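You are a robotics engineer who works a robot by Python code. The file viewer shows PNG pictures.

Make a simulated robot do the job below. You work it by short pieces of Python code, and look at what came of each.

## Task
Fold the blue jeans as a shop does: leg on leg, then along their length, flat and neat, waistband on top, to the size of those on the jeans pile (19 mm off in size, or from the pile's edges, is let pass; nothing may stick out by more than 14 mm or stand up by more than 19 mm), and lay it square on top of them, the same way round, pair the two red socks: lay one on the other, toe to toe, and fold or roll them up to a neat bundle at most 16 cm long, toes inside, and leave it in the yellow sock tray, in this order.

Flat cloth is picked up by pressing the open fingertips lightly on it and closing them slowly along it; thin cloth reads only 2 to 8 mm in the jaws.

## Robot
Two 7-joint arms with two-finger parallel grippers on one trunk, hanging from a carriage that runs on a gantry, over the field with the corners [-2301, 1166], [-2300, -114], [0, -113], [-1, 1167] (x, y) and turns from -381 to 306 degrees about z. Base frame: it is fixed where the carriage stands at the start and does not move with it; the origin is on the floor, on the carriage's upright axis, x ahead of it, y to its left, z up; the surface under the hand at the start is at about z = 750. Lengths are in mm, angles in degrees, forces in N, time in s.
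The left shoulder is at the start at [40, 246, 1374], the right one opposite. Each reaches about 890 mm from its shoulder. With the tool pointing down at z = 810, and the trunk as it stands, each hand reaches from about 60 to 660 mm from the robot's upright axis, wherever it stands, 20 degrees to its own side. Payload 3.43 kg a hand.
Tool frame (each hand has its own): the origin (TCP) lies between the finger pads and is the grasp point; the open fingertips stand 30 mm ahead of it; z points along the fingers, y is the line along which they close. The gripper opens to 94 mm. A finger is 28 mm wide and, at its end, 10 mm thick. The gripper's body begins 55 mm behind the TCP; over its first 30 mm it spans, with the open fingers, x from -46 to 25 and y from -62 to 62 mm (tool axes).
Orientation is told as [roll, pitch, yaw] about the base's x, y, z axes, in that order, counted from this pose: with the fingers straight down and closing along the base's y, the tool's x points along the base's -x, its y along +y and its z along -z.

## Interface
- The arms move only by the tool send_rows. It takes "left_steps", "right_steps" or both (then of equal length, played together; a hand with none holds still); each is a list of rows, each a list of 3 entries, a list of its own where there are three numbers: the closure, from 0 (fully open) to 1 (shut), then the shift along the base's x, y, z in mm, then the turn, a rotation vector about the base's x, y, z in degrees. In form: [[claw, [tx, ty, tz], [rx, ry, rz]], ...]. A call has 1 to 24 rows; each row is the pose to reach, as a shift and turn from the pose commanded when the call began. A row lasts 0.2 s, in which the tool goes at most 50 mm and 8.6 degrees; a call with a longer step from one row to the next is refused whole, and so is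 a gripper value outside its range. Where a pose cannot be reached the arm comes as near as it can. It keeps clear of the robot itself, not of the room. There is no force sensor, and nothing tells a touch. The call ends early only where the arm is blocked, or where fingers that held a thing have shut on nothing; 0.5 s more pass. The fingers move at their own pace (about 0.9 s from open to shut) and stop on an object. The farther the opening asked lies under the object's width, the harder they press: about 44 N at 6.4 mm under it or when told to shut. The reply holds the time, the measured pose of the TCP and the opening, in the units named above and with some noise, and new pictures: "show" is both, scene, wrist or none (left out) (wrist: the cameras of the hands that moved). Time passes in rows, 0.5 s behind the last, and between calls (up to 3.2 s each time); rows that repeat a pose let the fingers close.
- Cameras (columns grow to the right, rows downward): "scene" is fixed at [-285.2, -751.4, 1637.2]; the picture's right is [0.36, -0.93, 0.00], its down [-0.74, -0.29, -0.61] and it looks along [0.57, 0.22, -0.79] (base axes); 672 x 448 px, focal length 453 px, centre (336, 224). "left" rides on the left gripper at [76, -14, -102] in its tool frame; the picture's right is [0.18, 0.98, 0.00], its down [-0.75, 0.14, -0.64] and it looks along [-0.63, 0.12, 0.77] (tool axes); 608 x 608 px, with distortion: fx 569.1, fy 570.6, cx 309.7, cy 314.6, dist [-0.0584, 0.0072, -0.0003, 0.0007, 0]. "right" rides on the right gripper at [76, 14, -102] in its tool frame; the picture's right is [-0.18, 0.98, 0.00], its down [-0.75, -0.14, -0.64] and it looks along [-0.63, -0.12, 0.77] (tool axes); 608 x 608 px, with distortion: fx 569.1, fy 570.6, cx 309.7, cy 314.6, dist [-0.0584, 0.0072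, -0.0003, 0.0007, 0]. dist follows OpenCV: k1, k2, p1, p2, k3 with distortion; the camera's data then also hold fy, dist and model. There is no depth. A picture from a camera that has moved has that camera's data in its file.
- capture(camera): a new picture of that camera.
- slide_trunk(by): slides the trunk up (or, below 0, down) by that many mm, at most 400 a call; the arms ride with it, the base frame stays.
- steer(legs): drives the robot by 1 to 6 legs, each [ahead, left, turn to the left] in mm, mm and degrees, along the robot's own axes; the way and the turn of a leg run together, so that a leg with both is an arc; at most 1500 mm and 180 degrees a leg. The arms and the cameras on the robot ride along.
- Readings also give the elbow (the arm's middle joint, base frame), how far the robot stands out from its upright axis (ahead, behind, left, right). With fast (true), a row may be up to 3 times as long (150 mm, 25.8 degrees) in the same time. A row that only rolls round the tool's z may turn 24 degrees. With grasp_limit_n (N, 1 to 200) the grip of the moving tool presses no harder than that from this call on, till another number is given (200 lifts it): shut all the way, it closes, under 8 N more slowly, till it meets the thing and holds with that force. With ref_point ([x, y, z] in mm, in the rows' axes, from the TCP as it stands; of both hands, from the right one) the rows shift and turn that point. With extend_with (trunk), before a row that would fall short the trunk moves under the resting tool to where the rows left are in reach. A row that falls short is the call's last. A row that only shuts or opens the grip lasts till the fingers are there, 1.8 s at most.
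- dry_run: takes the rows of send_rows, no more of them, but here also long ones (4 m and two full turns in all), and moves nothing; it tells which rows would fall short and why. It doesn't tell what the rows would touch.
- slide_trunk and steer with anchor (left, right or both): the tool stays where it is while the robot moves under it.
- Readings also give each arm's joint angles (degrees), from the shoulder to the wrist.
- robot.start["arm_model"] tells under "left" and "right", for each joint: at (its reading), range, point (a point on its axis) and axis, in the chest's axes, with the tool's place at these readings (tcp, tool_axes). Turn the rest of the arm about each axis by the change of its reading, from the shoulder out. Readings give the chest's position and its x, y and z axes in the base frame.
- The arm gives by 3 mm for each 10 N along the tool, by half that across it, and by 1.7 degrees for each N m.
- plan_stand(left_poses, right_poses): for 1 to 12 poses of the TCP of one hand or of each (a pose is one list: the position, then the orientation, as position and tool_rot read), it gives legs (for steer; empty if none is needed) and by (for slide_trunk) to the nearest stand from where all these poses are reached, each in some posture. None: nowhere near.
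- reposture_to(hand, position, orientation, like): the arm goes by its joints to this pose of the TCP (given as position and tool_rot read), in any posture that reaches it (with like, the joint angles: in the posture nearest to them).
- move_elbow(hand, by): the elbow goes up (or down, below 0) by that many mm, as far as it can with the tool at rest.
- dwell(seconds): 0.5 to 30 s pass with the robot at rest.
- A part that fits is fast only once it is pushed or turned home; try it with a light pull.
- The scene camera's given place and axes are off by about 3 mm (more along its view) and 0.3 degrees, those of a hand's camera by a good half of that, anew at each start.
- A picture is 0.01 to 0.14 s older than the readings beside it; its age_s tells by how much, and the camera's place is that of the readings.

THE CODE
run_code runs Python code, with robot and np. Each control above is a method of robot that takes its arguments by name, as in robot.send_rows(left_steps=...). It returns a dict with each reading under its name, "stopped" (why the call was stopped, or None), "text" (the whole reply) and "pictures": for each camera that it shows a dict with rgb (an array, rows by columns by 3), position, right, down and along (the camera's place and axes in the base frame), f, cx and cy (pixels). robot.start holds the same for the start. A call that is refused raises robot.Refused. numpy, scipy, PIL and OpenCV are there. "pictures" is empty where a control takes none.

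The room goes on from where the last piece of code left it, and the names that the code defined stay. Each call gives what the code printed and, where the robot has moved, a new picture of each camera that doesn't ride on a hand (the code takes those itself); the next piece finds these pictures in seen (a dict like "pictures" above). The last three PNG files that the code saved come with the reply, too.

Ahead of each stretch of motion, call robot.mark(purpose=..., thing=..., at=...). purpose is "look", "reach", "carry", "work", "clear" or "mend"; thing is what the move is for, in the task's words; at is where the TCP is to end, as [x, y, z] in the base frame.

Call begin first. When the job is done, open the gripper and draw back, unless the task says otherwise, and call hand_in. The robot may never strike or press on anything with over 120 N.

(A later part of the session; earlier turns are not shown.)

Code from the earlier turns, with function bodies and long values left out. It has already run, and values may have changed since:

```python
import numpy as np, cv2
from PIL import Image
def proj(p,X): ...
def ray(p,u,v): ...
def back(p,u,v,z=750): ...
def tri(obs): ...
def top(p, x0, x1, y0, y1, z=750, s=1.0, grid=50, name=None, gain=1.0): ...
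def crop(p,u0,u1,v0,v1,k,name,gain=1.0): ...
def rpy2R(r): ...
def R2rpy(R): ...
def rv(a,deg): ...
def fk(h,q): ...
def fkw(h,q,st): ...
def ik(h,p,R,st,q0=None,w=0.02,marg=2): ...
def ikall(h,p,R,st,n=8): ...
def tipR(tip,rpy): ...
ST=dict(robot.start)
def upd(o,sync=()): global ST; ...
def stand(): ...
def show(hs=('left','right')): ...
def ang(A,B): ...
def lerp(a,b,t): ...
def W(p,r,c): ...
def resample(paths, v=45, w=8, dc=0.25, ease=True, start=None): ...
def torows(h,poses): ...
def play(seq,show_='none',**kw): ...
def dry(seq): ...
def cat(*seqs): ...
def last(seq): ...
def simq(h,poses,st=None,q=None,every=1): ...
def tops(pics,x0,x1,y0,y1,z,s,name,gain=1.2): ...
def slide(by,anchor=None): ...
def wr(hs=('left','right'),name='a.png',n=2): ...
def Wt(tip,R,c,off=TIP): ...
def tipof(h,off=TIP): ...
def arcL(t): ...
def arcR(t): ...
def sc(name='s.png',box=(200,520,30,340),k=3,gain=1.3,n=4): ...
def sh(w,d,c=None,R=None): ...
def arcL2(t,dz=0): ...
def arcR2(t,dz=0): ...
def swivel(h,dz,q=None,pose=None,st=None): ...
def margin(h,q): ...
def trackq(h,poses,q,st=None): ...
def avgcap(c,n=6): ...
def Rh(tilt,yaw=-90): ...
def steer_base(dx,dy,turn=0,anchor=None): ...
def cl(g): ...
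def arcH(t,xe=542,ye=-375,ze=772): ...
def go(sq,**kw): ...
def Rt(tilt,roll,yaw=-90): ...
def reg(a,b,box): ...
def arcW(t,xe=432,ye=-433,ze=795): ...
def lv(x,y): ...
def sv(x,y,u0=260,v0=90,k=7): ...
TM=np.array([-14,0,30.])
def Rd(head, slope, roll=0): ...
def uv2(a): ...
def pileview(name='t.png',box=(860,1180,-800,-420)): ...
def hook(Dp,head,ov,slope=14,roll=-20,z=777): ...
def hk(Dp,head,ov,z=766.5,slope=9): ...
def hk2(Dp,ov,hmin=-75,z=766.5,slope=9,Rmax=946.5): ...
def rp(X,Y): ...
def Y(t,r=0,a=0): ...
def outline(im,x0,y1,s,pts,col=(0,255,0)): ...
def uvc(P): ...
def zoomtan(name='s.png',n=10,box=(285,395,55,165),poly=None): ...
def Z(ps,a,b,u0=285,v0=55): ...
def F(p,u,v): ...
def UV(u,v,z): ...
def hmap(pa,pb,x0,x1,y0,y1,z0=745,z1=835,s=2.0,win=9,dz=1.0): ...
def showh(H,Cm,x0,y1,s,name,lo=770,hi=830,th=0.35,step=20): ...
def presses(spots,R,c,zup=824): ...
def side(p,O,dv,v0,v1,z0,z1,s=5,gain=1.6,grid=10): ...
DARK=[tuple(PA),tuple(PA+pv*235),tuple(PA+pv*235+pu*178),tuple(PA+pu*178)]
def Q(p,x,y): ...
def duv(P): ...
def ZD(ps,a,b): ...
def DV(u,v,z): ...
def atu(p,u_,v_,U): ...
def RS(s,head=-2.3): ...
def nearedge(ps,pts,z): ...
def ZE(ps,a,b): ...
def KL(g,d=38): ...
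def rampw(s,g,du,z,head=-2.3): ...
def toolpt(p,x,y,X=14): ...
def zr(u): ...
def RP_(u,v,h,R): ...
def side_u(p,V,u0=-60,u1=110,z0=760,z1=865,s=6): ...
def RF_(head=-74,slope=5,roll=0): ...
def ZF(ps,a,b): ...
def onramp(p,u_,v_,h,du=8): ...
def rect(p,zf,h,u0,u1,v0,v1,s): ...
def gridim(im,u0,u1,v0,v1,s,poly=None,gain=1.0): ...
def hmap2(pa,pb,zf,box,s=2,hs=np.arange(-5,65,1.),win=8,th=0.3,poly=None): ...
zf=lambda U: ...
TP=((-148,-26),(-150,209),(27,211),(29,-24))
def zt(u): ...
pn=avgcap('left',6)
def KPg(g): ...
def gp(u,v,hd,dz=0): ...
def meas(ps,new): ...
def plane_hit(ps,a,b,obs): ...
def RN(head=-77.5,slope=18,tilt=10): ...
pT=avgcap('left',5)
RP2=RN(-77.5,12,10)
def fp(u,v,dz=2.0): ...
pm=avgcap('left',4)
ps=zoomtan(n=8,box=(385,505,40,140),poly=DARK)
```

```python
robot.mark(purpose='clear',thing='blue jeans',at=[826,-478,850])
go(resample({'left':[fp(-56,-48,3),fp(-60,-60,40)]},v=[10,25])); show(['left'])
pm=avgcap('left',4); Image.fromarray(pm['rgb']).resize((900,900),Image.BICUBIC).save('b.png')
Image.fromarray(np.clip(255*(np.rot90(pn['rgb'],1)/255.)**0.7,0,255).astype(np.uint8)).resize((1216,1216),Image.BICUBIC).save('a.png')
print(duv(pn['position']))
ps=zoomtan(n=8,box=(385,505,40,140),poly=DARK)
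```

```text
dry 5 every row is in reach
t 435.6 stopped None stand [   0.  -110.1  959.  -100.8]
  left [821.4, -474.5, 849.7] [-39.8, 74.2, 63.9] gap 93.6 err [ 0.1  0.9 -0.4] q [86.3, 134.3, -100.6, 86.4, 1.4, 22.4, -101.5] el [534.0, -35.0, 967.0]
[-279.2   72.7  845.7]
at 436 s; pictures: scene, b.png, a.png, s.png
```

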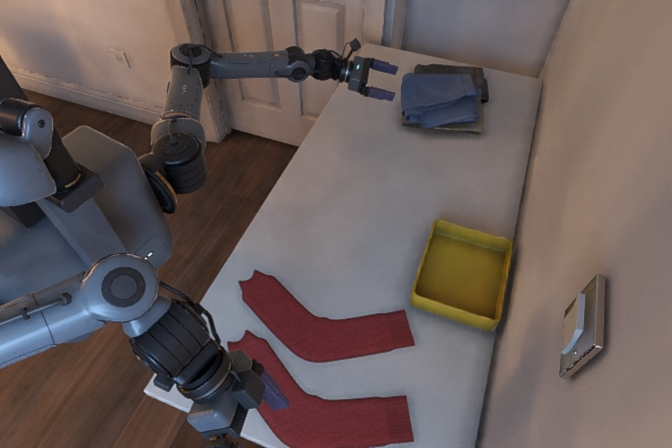

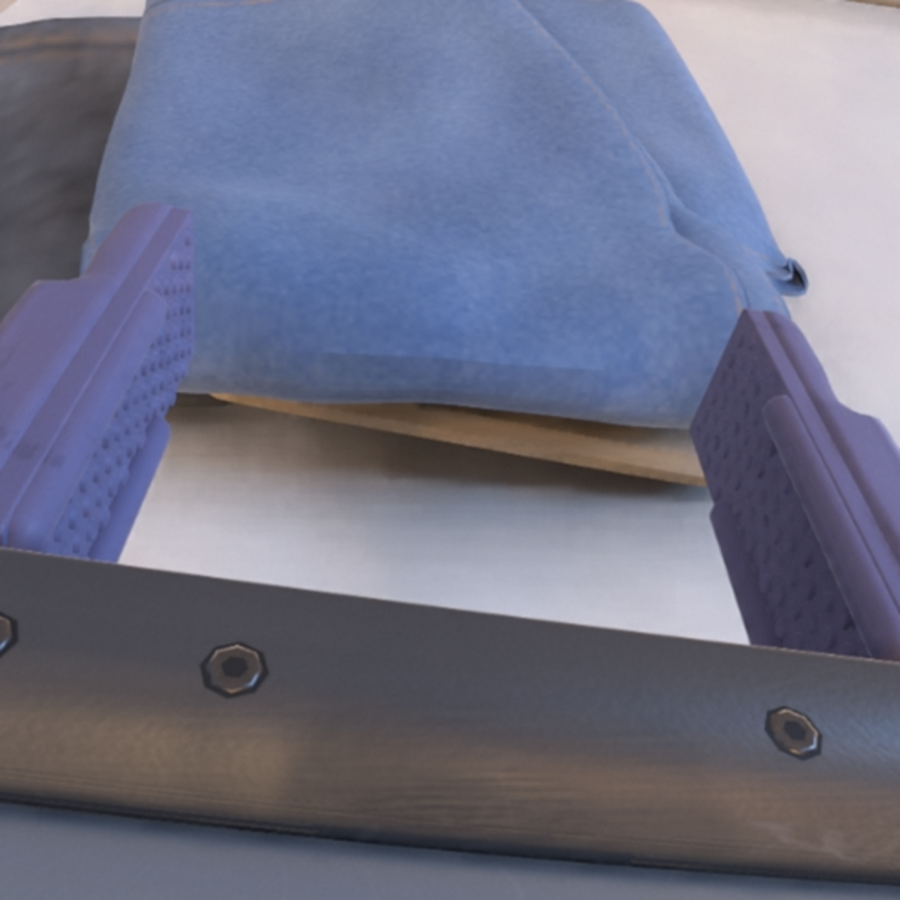

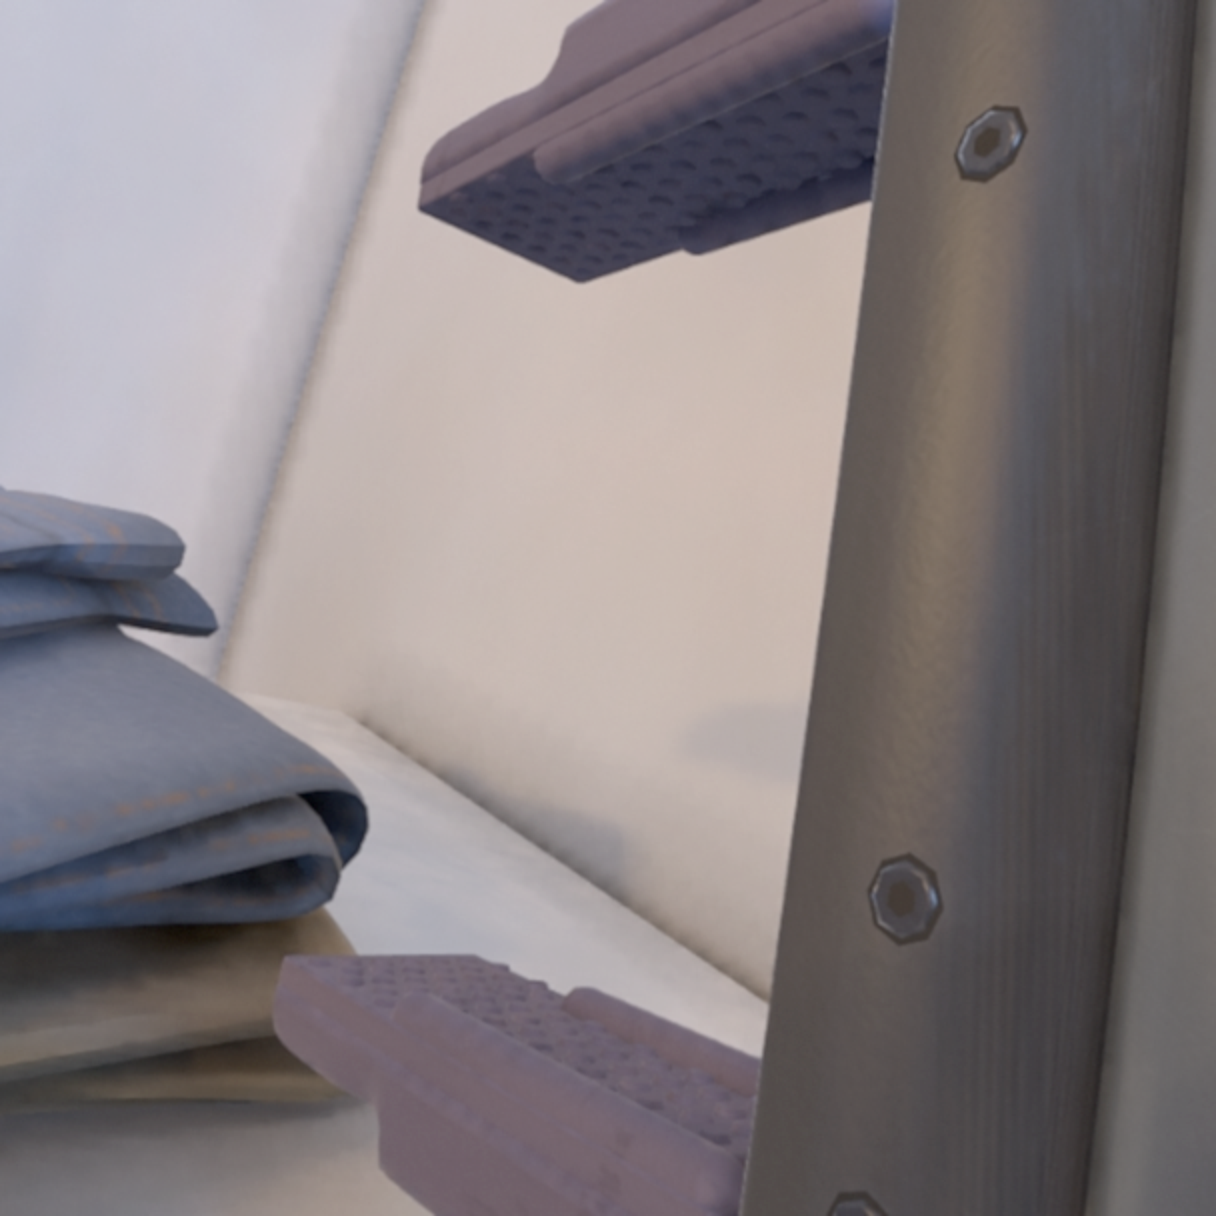

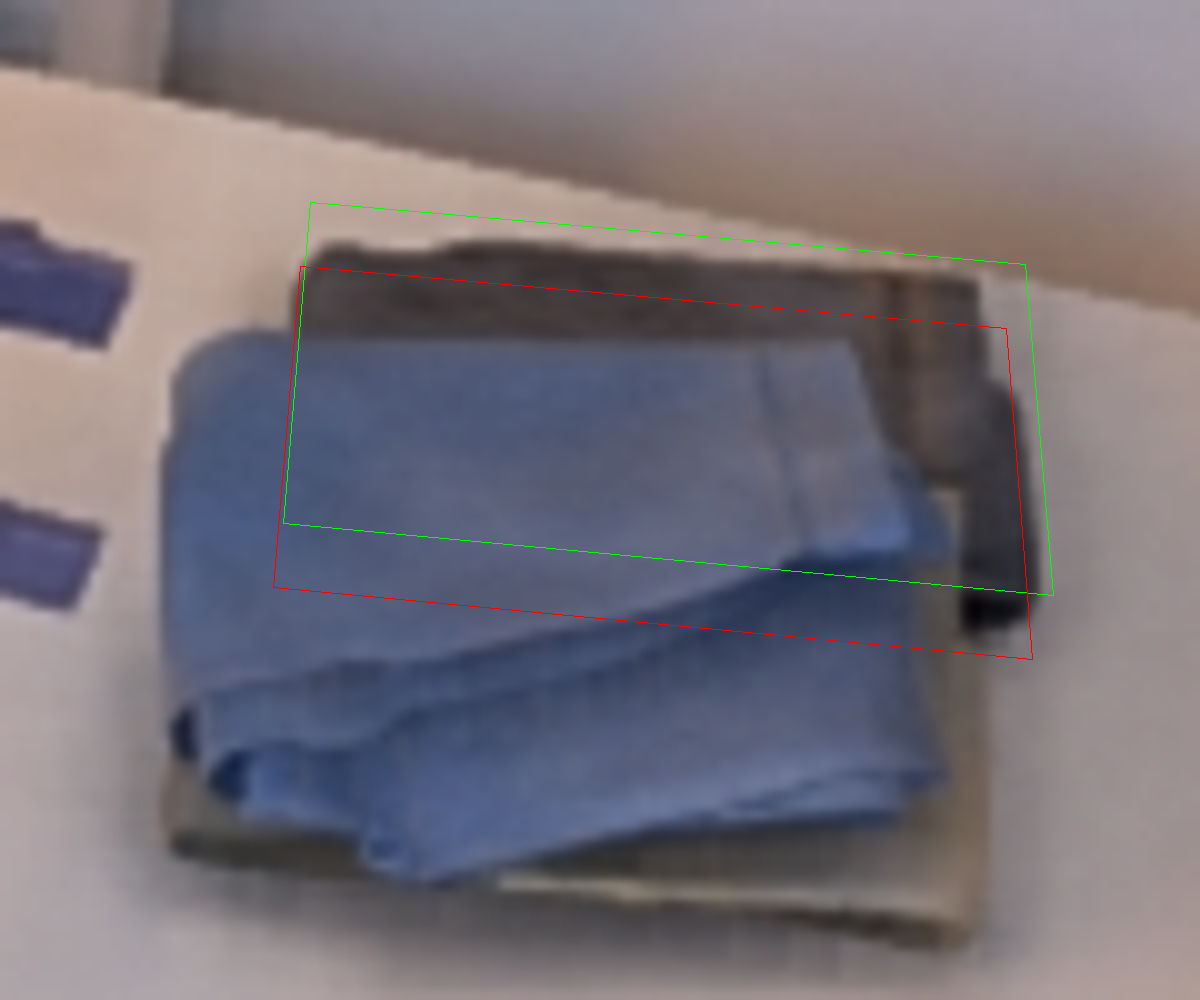

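```python
RH=Rd(-12,48,0)
wps=[W(DV(-120,-10,900),Rd(-55,30,0),0),W(DV(-150,85,900),Rd(-18,40,0),0)]
sq=resample({'left':wps},v=35,w=8)
nx=resample({'left':[Wt(DV(-142,92,810),RH,1,TM),Wt(DV(-142,92,783),RH,1,TM),Wt(DV(-126,90,786),RH,1,TM)]},start=last(sq))
simq('left',cat(sq,nx)['left'],every=2); dry(cat(sq,nx))
```

```text
left 0 [ 817. -486.  856.] 0.0 0.0 [ 85. 134. -98.  89.  -2.  17. -99.] [535. -37. 975.]
left 2 [ 798. -529.  881.] 0.0 0.0 [ 78. 130. -85.  96. -18.  -1. -85.] [ 544.  -62. 1003.]
left 4 [ 782. -571.  900.] 0.0 0.0 [ 71. 121. -69.  94. -40. -14. -69.] [ 560. -117. 1017.]
left 6 [ 778. -611.  900.] 0.0 0.0 [ 68. 107. -58.  86. -59. -31. -56.] [ 572. -195. 1002.]
left 8 [ 775. -651.  900.] 0.0 0.0 [ 75.  88. -48.  67. -77. -51. -50.] [ 558. -299.  970.]
left 10 [ 774. -662.  893.] 0.0 0.0 [ 78.  82. -47.  60. -80. -57. -49.] [ 547. -329.  965.]
left 12 [ 774. -663.  864.] 0.0 0.0 [ 77.  80. -47.  55. -81. -56. -47.] [ 541. -343.  961.]
left 14 [ 774. -665.  821.] 0.0 0.0 [ 73.  78. -49.  51. -78. -53. -45.] [ 538. -349.  953.]
left 15 [ 789. -659.  818.] 0.0 0.0 [ 73.  79. -49.  50. -75. -52. -48.] [ 540. -345.  953.]
dry 16 every row is in reach
at 436 s; pictures: scene
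```

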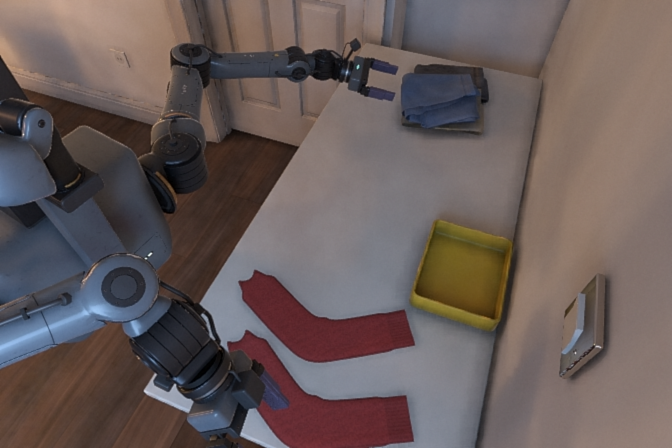

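```python
robot.mark(purpose='mend',thing='blue jeans hem corner',at=[774,-662,870])
sq=resample({'left':[W(DV(-125,0,900),Rd(-52,30,0),0),W(DV(-148,80,900),Rd(-22,32,0),0)]},v=35,w=8)
go(sq); pa=avgcap('left',6)
go(resample({'left':[W(DV(-156,88,868),Rd(-16,40,0),0)]},v=20,w=5)); pb=avgcap('left',6); show(['left'])
print(duv(pa['position']),duv(pb['position']))
Image.fromarray(np.hstack([pa['rgb'],pb['rgb']])).resize((1824,912),Image.BICUBIC).save('a.png')
box=(-200,80,-50,230)
Image.fromarray(gridim(rect(pa,zf,8,*box,4).astype(float),*box,4,TP,1.1)).save('b.png')
Image.fromarray(hmap2(pa,pb,zf,box,poly=TP)).save('c.png')
```

```text
dry 9 every row is in reach
dry 3 every row is in reach
t 439.1 stopped None stand [   0.  -110.   959.6 -100.8]
  left [769.6, -665.1, 867.4] [0.0, 49.8, 164.0] gap 93.6 err [ 0.9  0.6 -0.6] q [71.1, 82.5, -45.7, 61.9, -77.8, -56.3, -45.3] el [548.0, -327.0, 959.0]
[-177.5   41.5 1018.1] [-173.4   61.4  991.1]
at 439 s; pictures: scene, a.png, b.png, c.png
```

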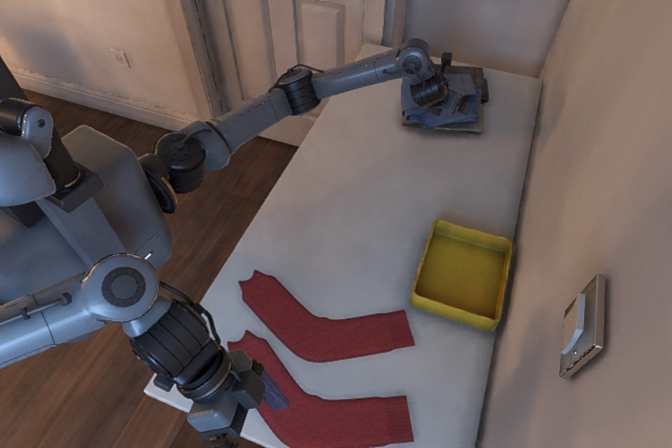

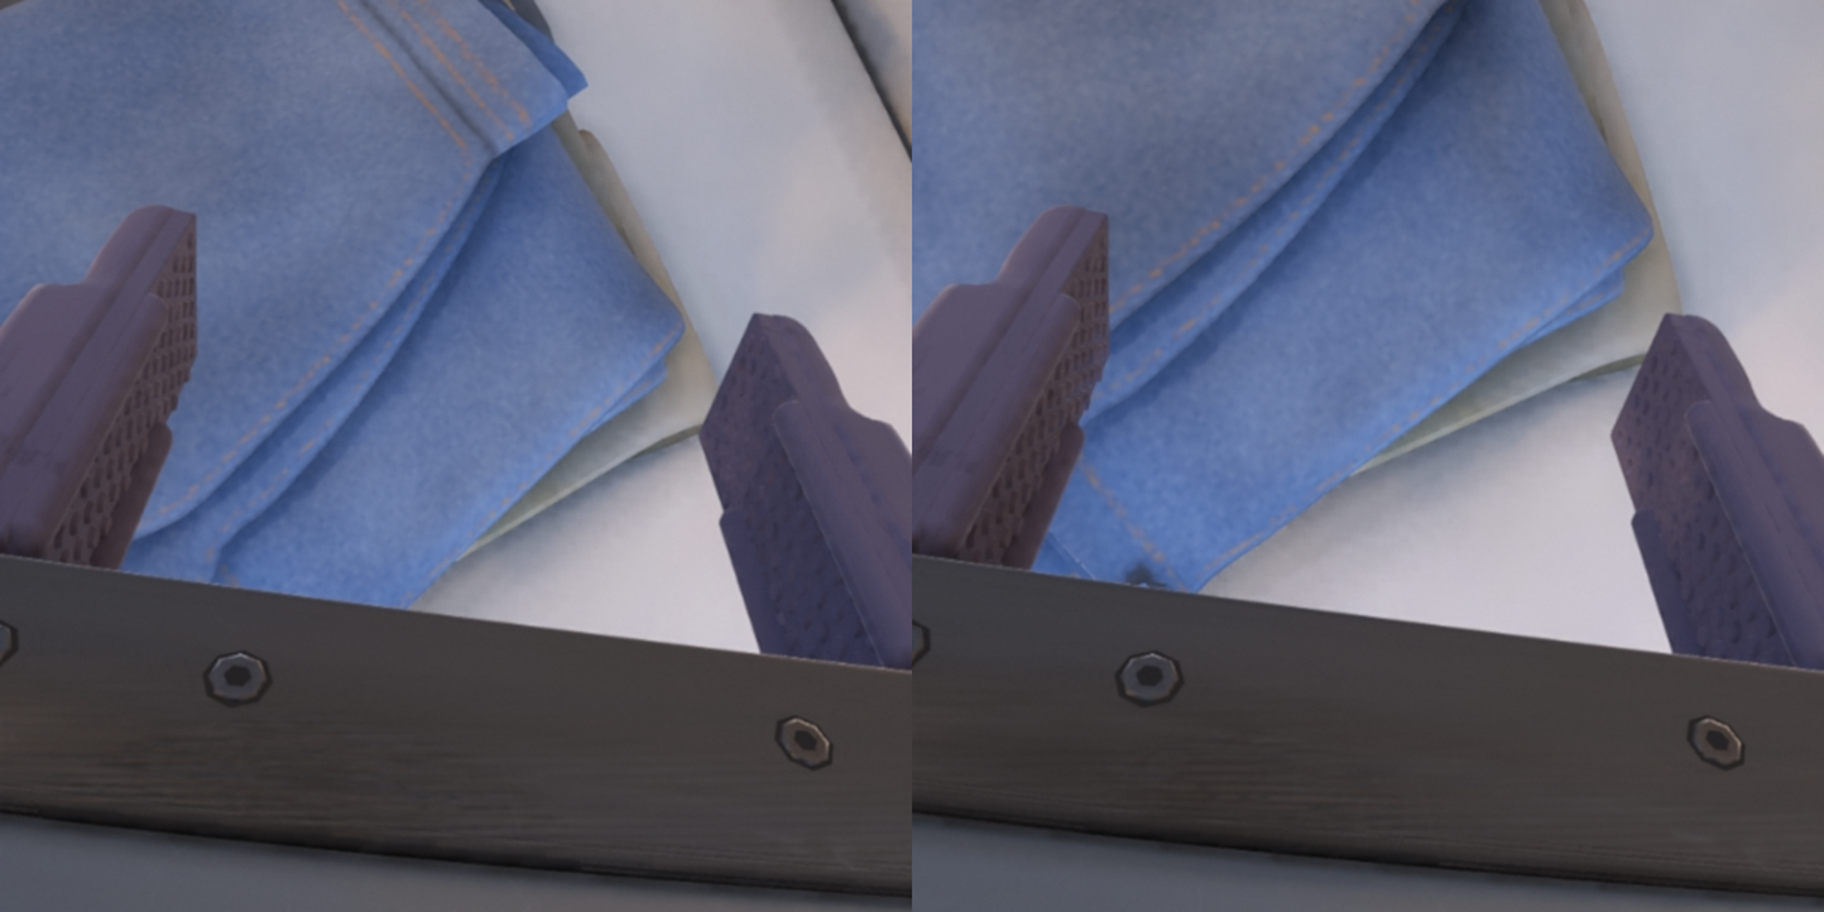

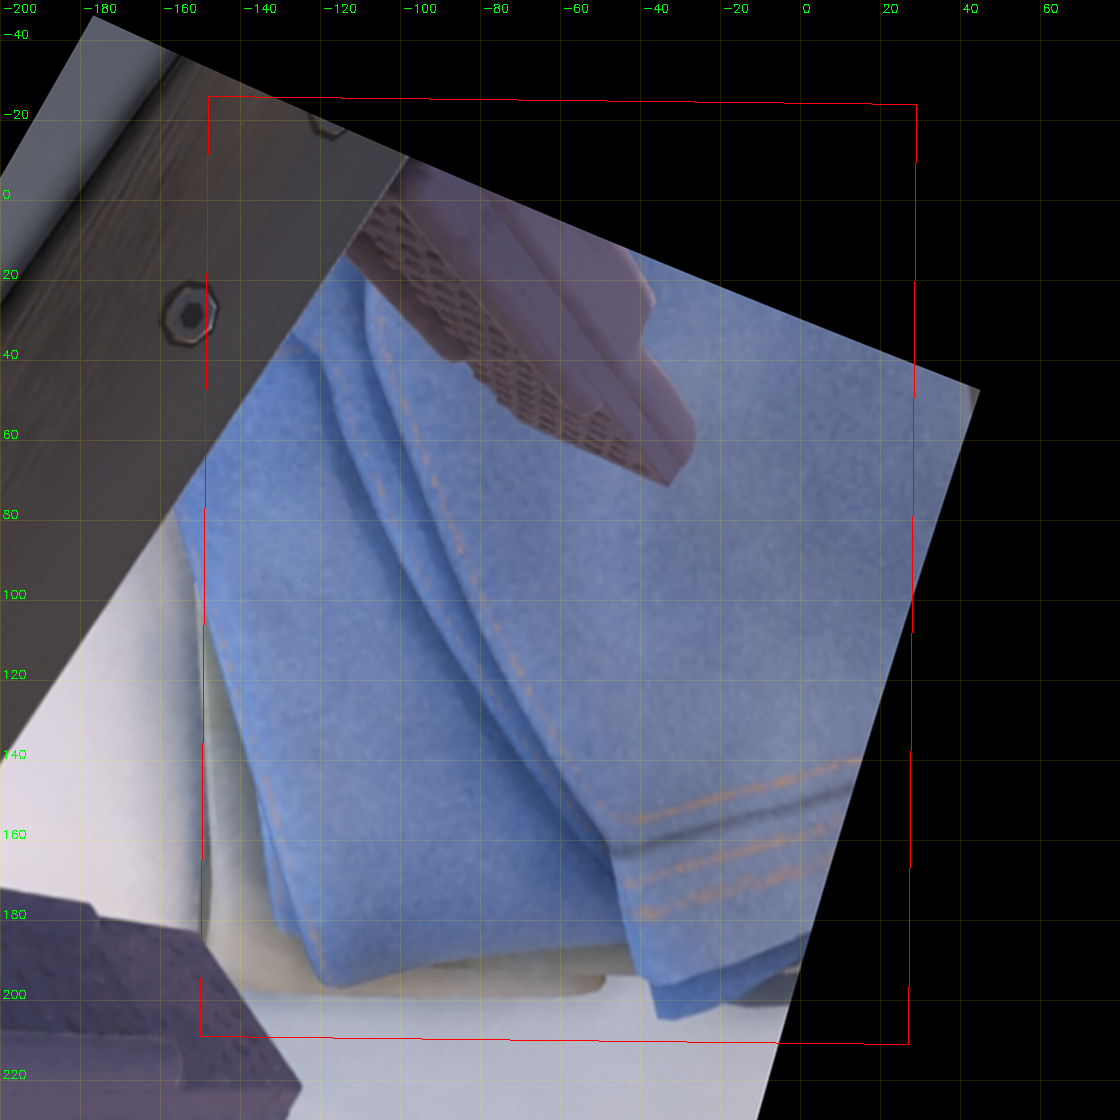

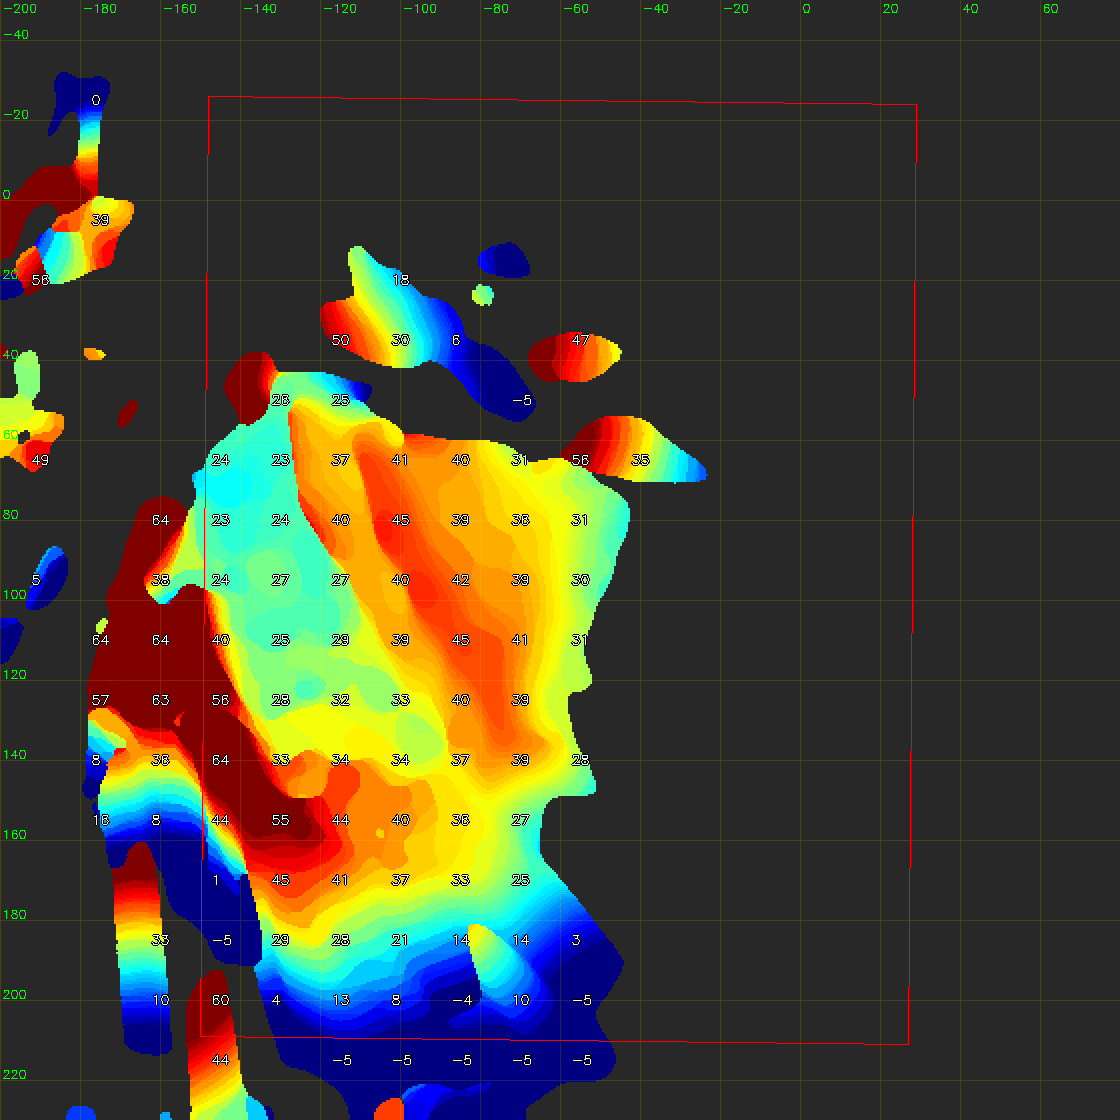

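```python
box=(-180,80,-20,220)
Image.fromarray(hmap2(pT,pa,zf,box,poly=TP,win=9,th=0.22)).save('c.png')
Image.fromarray(gridim(rect(pb,zf,10,-200,-40,20,220,5).astype(float),-200,-40,20,220,5,TP,1.1)).save('b.png')
```

```text
at 439 s; pictures: c.png, b.png
```

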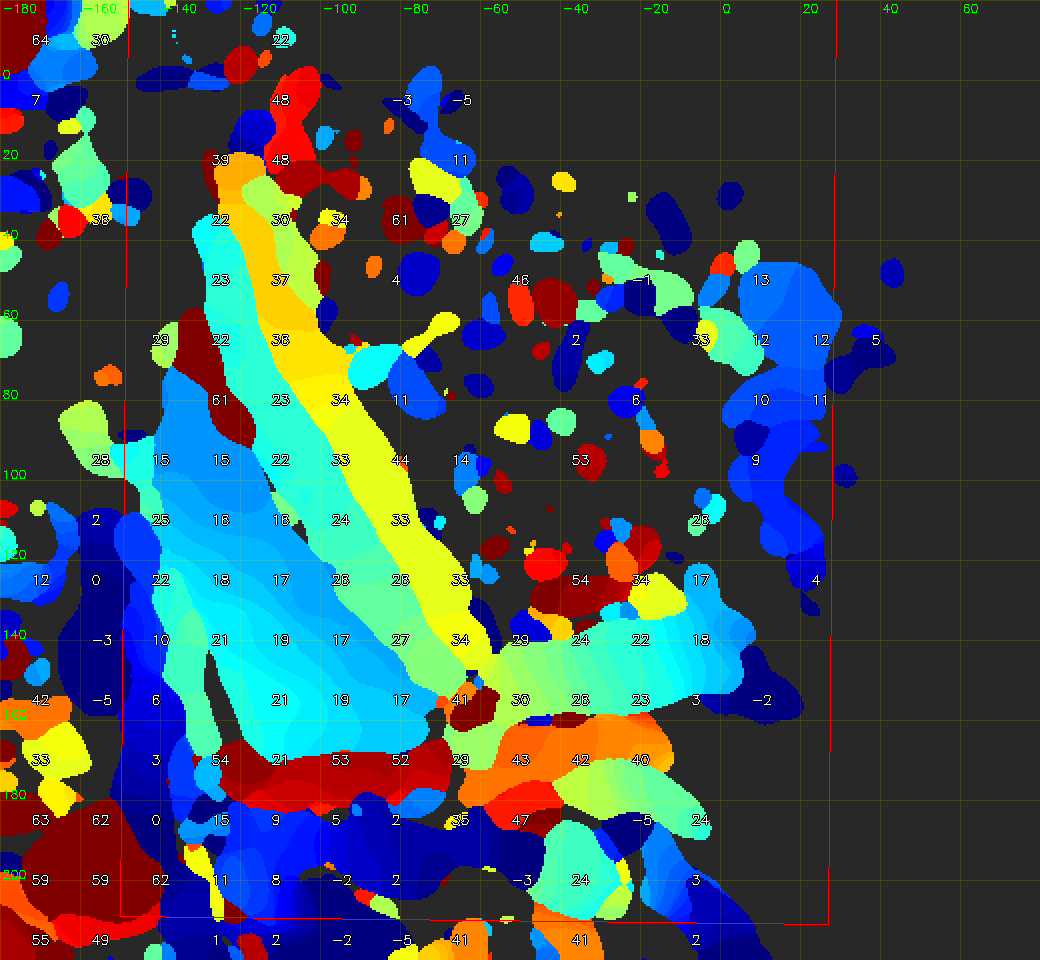

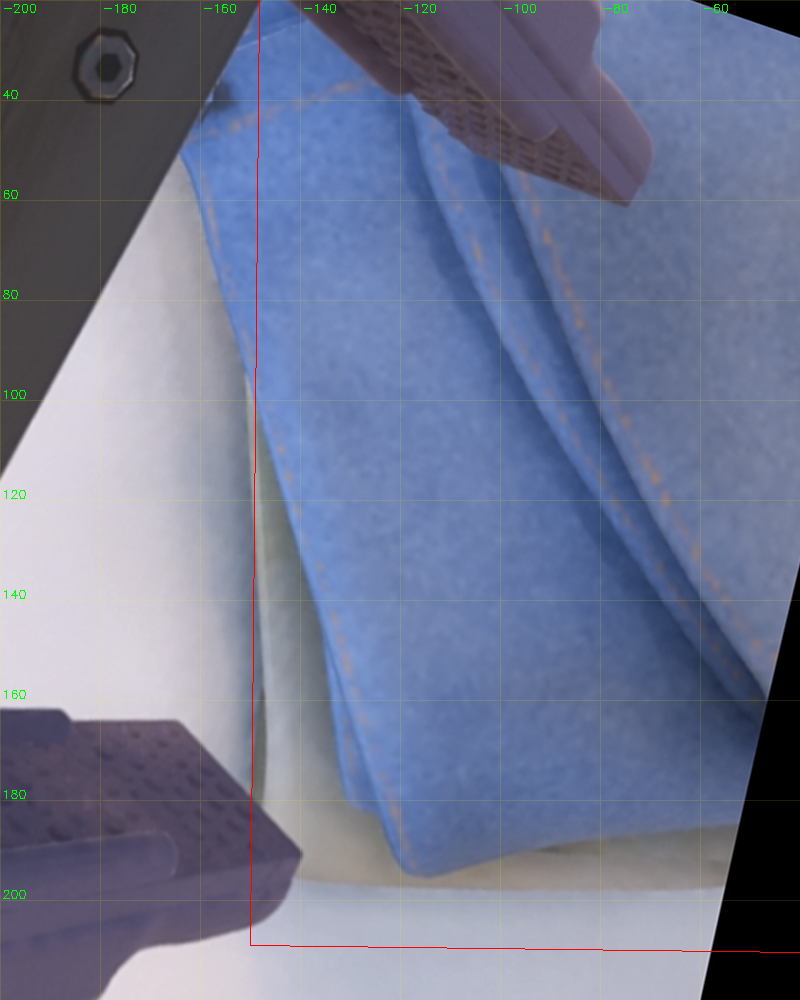

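```python
RH=Rd(-14,45,0)
def hp(u,v,h,c=1): return Wt(DV(u,v,zt(u)+h),RH,c,TM)
s1=resample({'left':[hp(-141,92,28),hp(-138,92,8)]},v=[14,7],dc=0.2)
go(s1); show(['left']); d=duv(tipof('left',TM)); print(d,d[2]-zt(d[0]))
p1=avgcap('left',3)
go(resample({'left':[hp(-124,87,8)]},v=3)); d=duv(tipof('left',TM)); print(d,d[2]-zt(d[0]))
p2=avgcap('left',3)
Image.fromarray(np.hstack([p1['rgb'],p2['rgb']])).resize((1824,912),Image.BICUBIC).save('a.png')
```

```text
dry 9 every row is in reach
t 441.3 stopped None stand [   0.  -110.   959.6 -100.8]
  left [776.2, -662.9, 815.8] [-0.3, 45.1, 166.0] gap 0.0 err [-0.   0.1 -0.1] q [67.0, 81.1, -46.9, 57.0, -75.0, -51.8, -44.3] el [545.0, -334.0, 949.9]
[-137.9   91.8  784.7] 7.88250000000005
dry 7 every row is in reach
[-124.3   86.8  786.7] 7.502500000000055
at 443 s; pictures: scene, a.png
```

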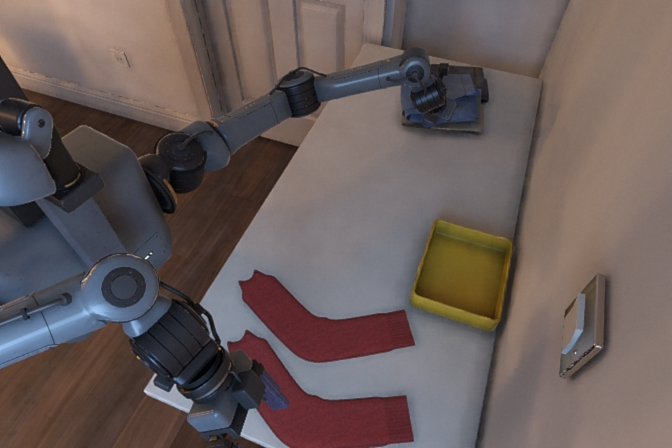

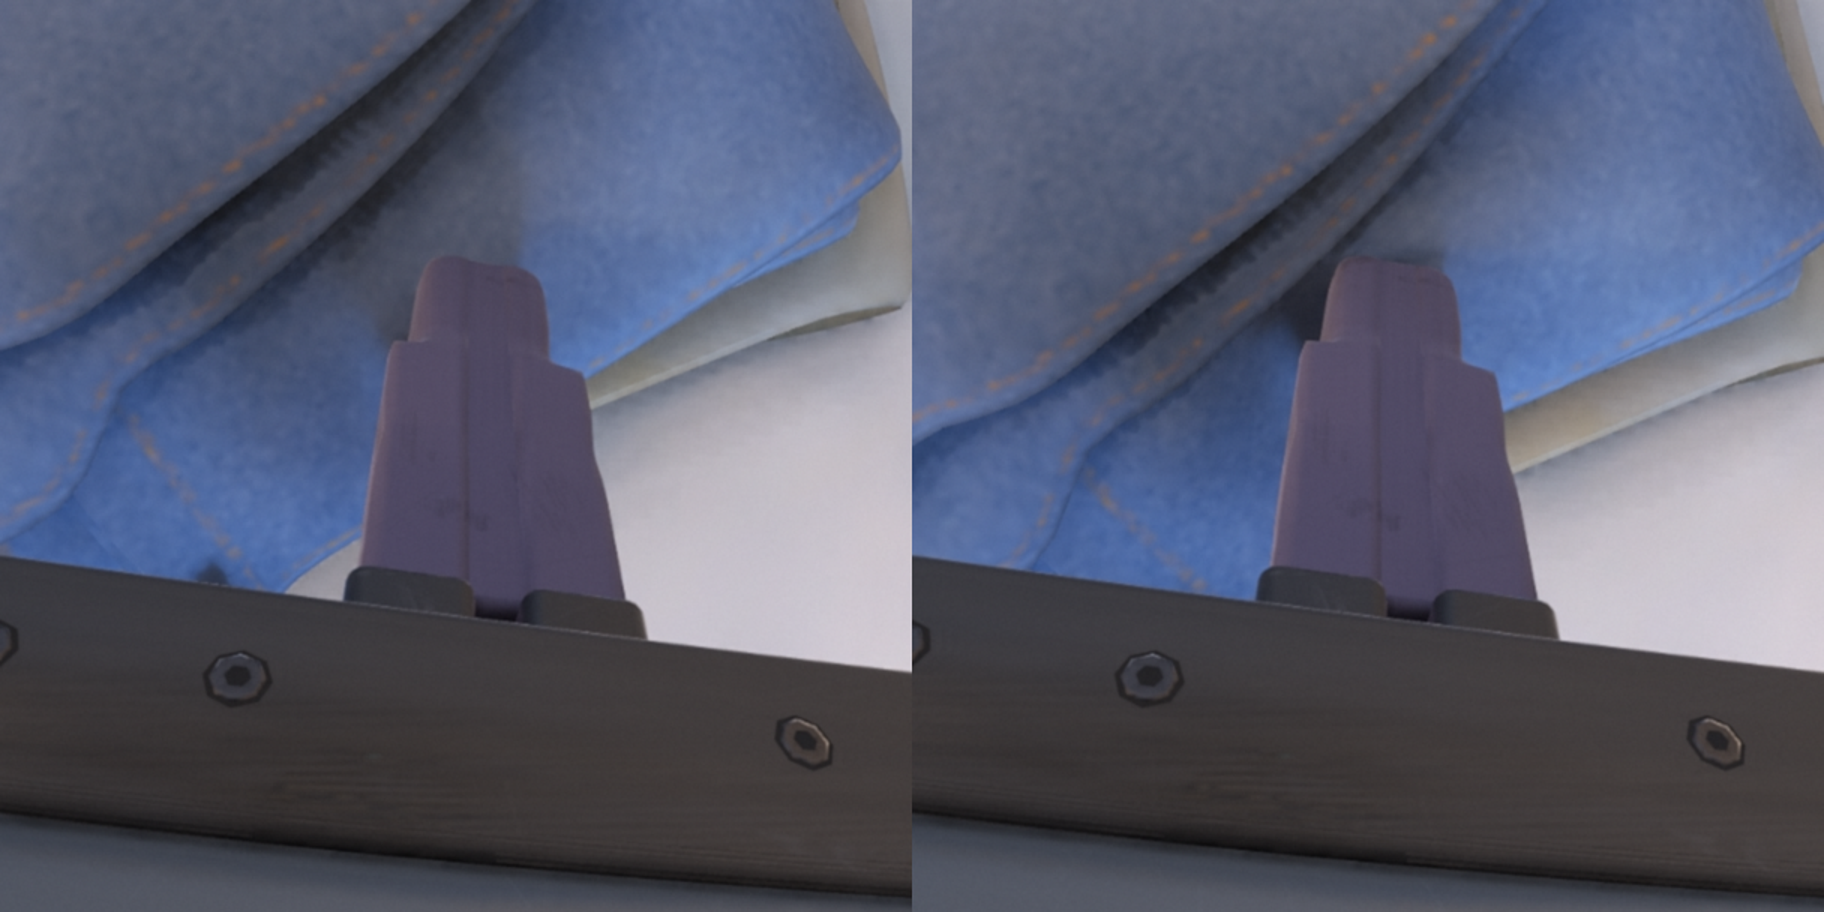

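```python
bx=(-190,-50,10,210)
Image.fromarray(np.hstack([gridim(rect(p,zf,14,*bx,4.5).astype(float),*bx,4.5,TP,1.15) for p in (pb,p1,p2)])).save('b.png')
ps=zoomtan(n=8,box=(385,505,40,140),poly=DARK)
```

```text
at 443 s; pictures: b.png, s.png
```

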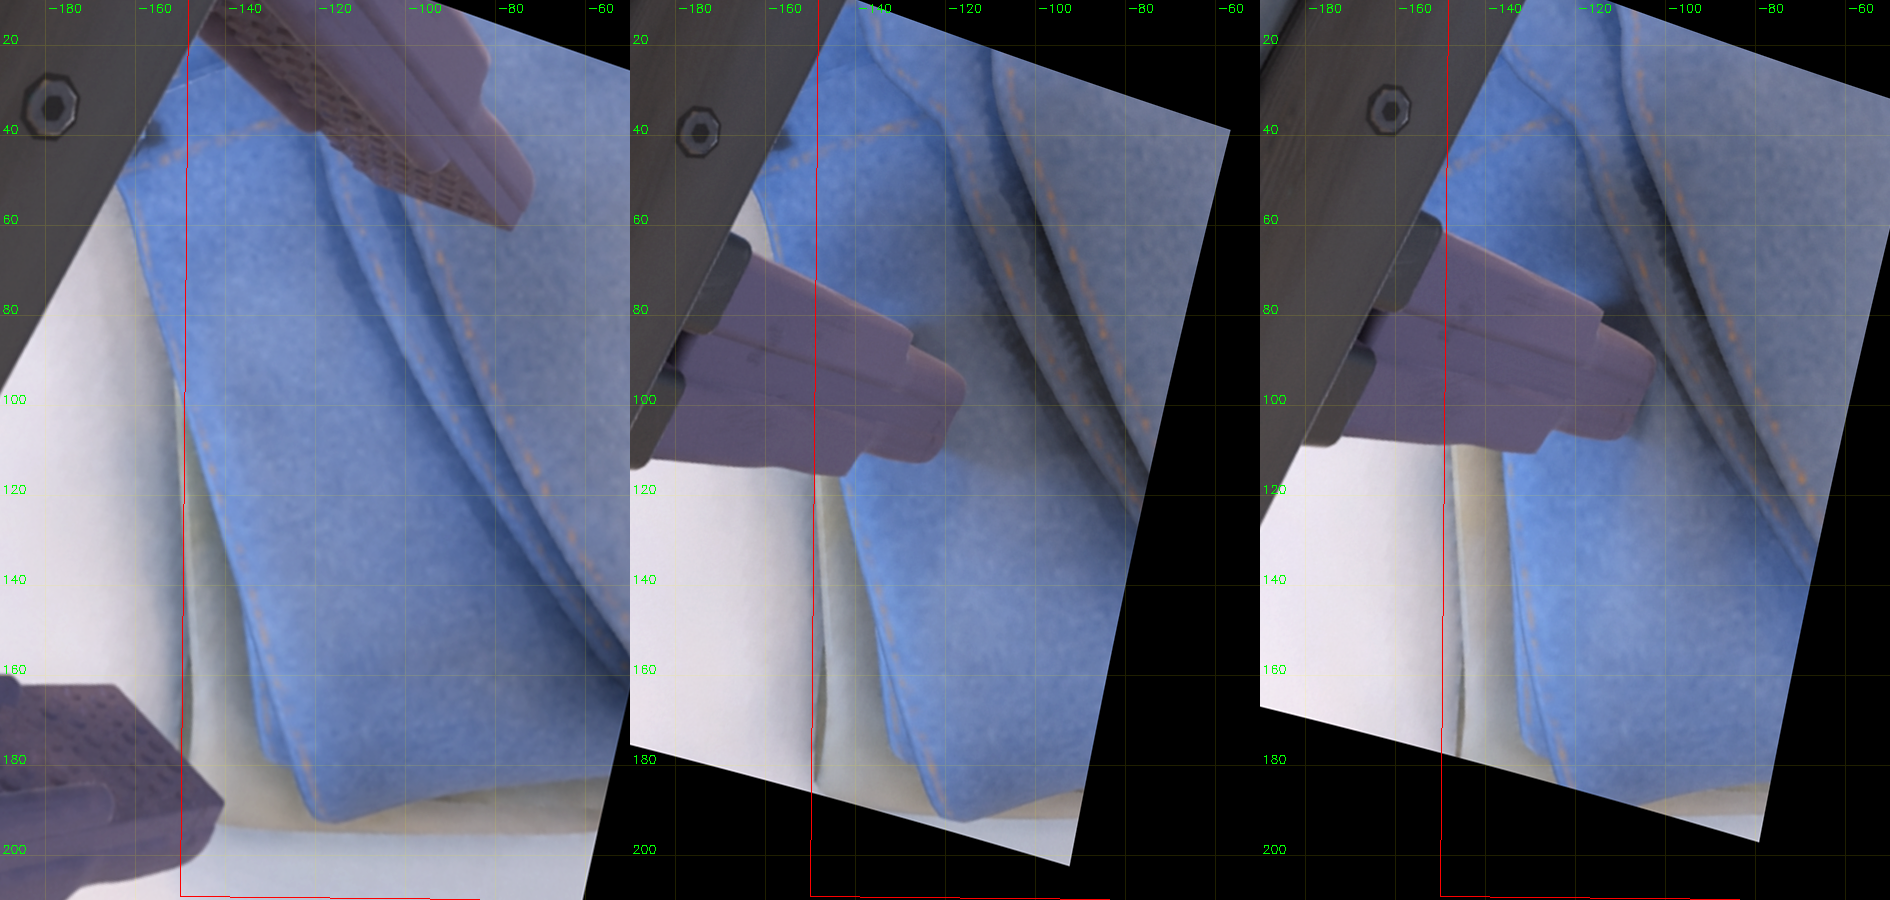

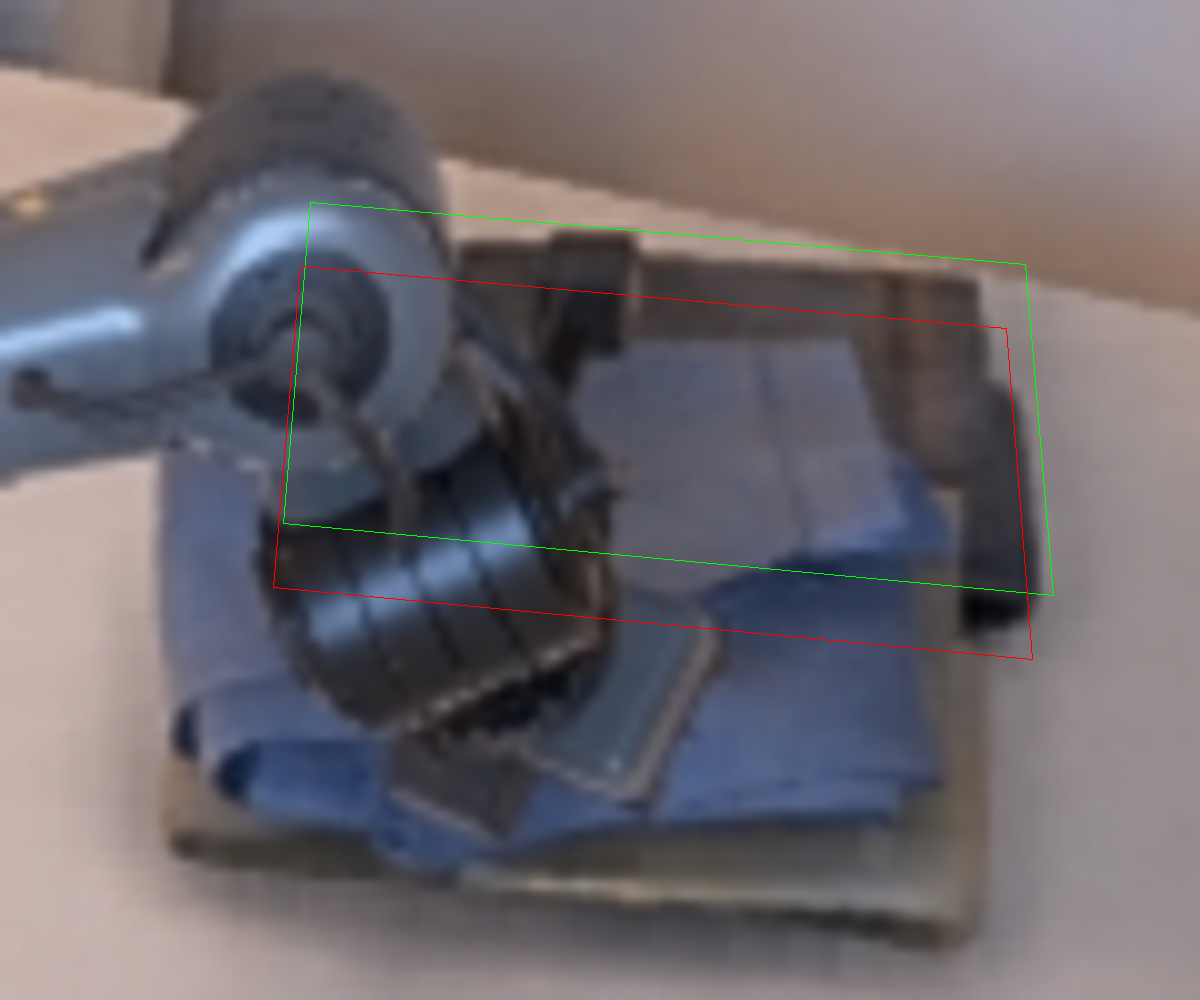

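```python
RH2=Rd(-52,58,0)
def hp2(u,v,h,c=1): return Wt(DV(u,v,zt(u)+h),RH2,c,TM)
s1=resample({'left':[hp(-126,87,26),hp2(-143,66,36)]},v=[10,14],w=7)
simq('left',s1['left'],every=3)
go(s1); show(['left'])
p3=avgcap('left',4); print(duv(p3['position']))
bx=(-190,-50,-20,180)
Image.fromarray(np.hstack([cv2.resize(p3['rgb'],(900,900),interpolation=cv2.INTER_CUBIC),gridim(rect(p3,zf,14,*bx,4.5).astype(float),*bx,4.5,TP,1.15)])).save('b.png')
ps=zoomtan(n=8,box=(385,505,40,140),poly=DARK)
```

```text
left 0 [ 788. -655.  823.] 0.0 0.0 [ 67.  82. -47.  56. -74. -51. -47.] [ 548. -327.  953.]
left 3 [ 784. -651.  838.] 0.0 0.0 [ 68.  86. -46.  59. -75. -43. -55.] [ 555. -309.  962.]
left 6 [ 777. -642.  843.] 0.0 0.0 [ 68.  90. -45.  58. -76. -27. -73.] [ 561. -289.  972.]
left 8 [ 774. -638.  845.] 0.0 0.0 [ 71.  89. -43.  53. -79. -23. -85.] [ 560. -292.  972.]
dry 9 every row is in reach
t 445.3 stopped None stand [   0.  -109.9  959.6 -100.8]
  left [774.1, -637.7, 843.7] [-0.2, 32.0, 128.1] gap 0.0 err [-0.1  0.5 -1.1] q [69.2, 89.1, -41.7, 53.6, -79.2, -22.6, -84.8] el [560.0, -291.0, 972.0]
[-127.6   65.4  970.3]
at 445 s; pictures: scene, b.png, s.png
```

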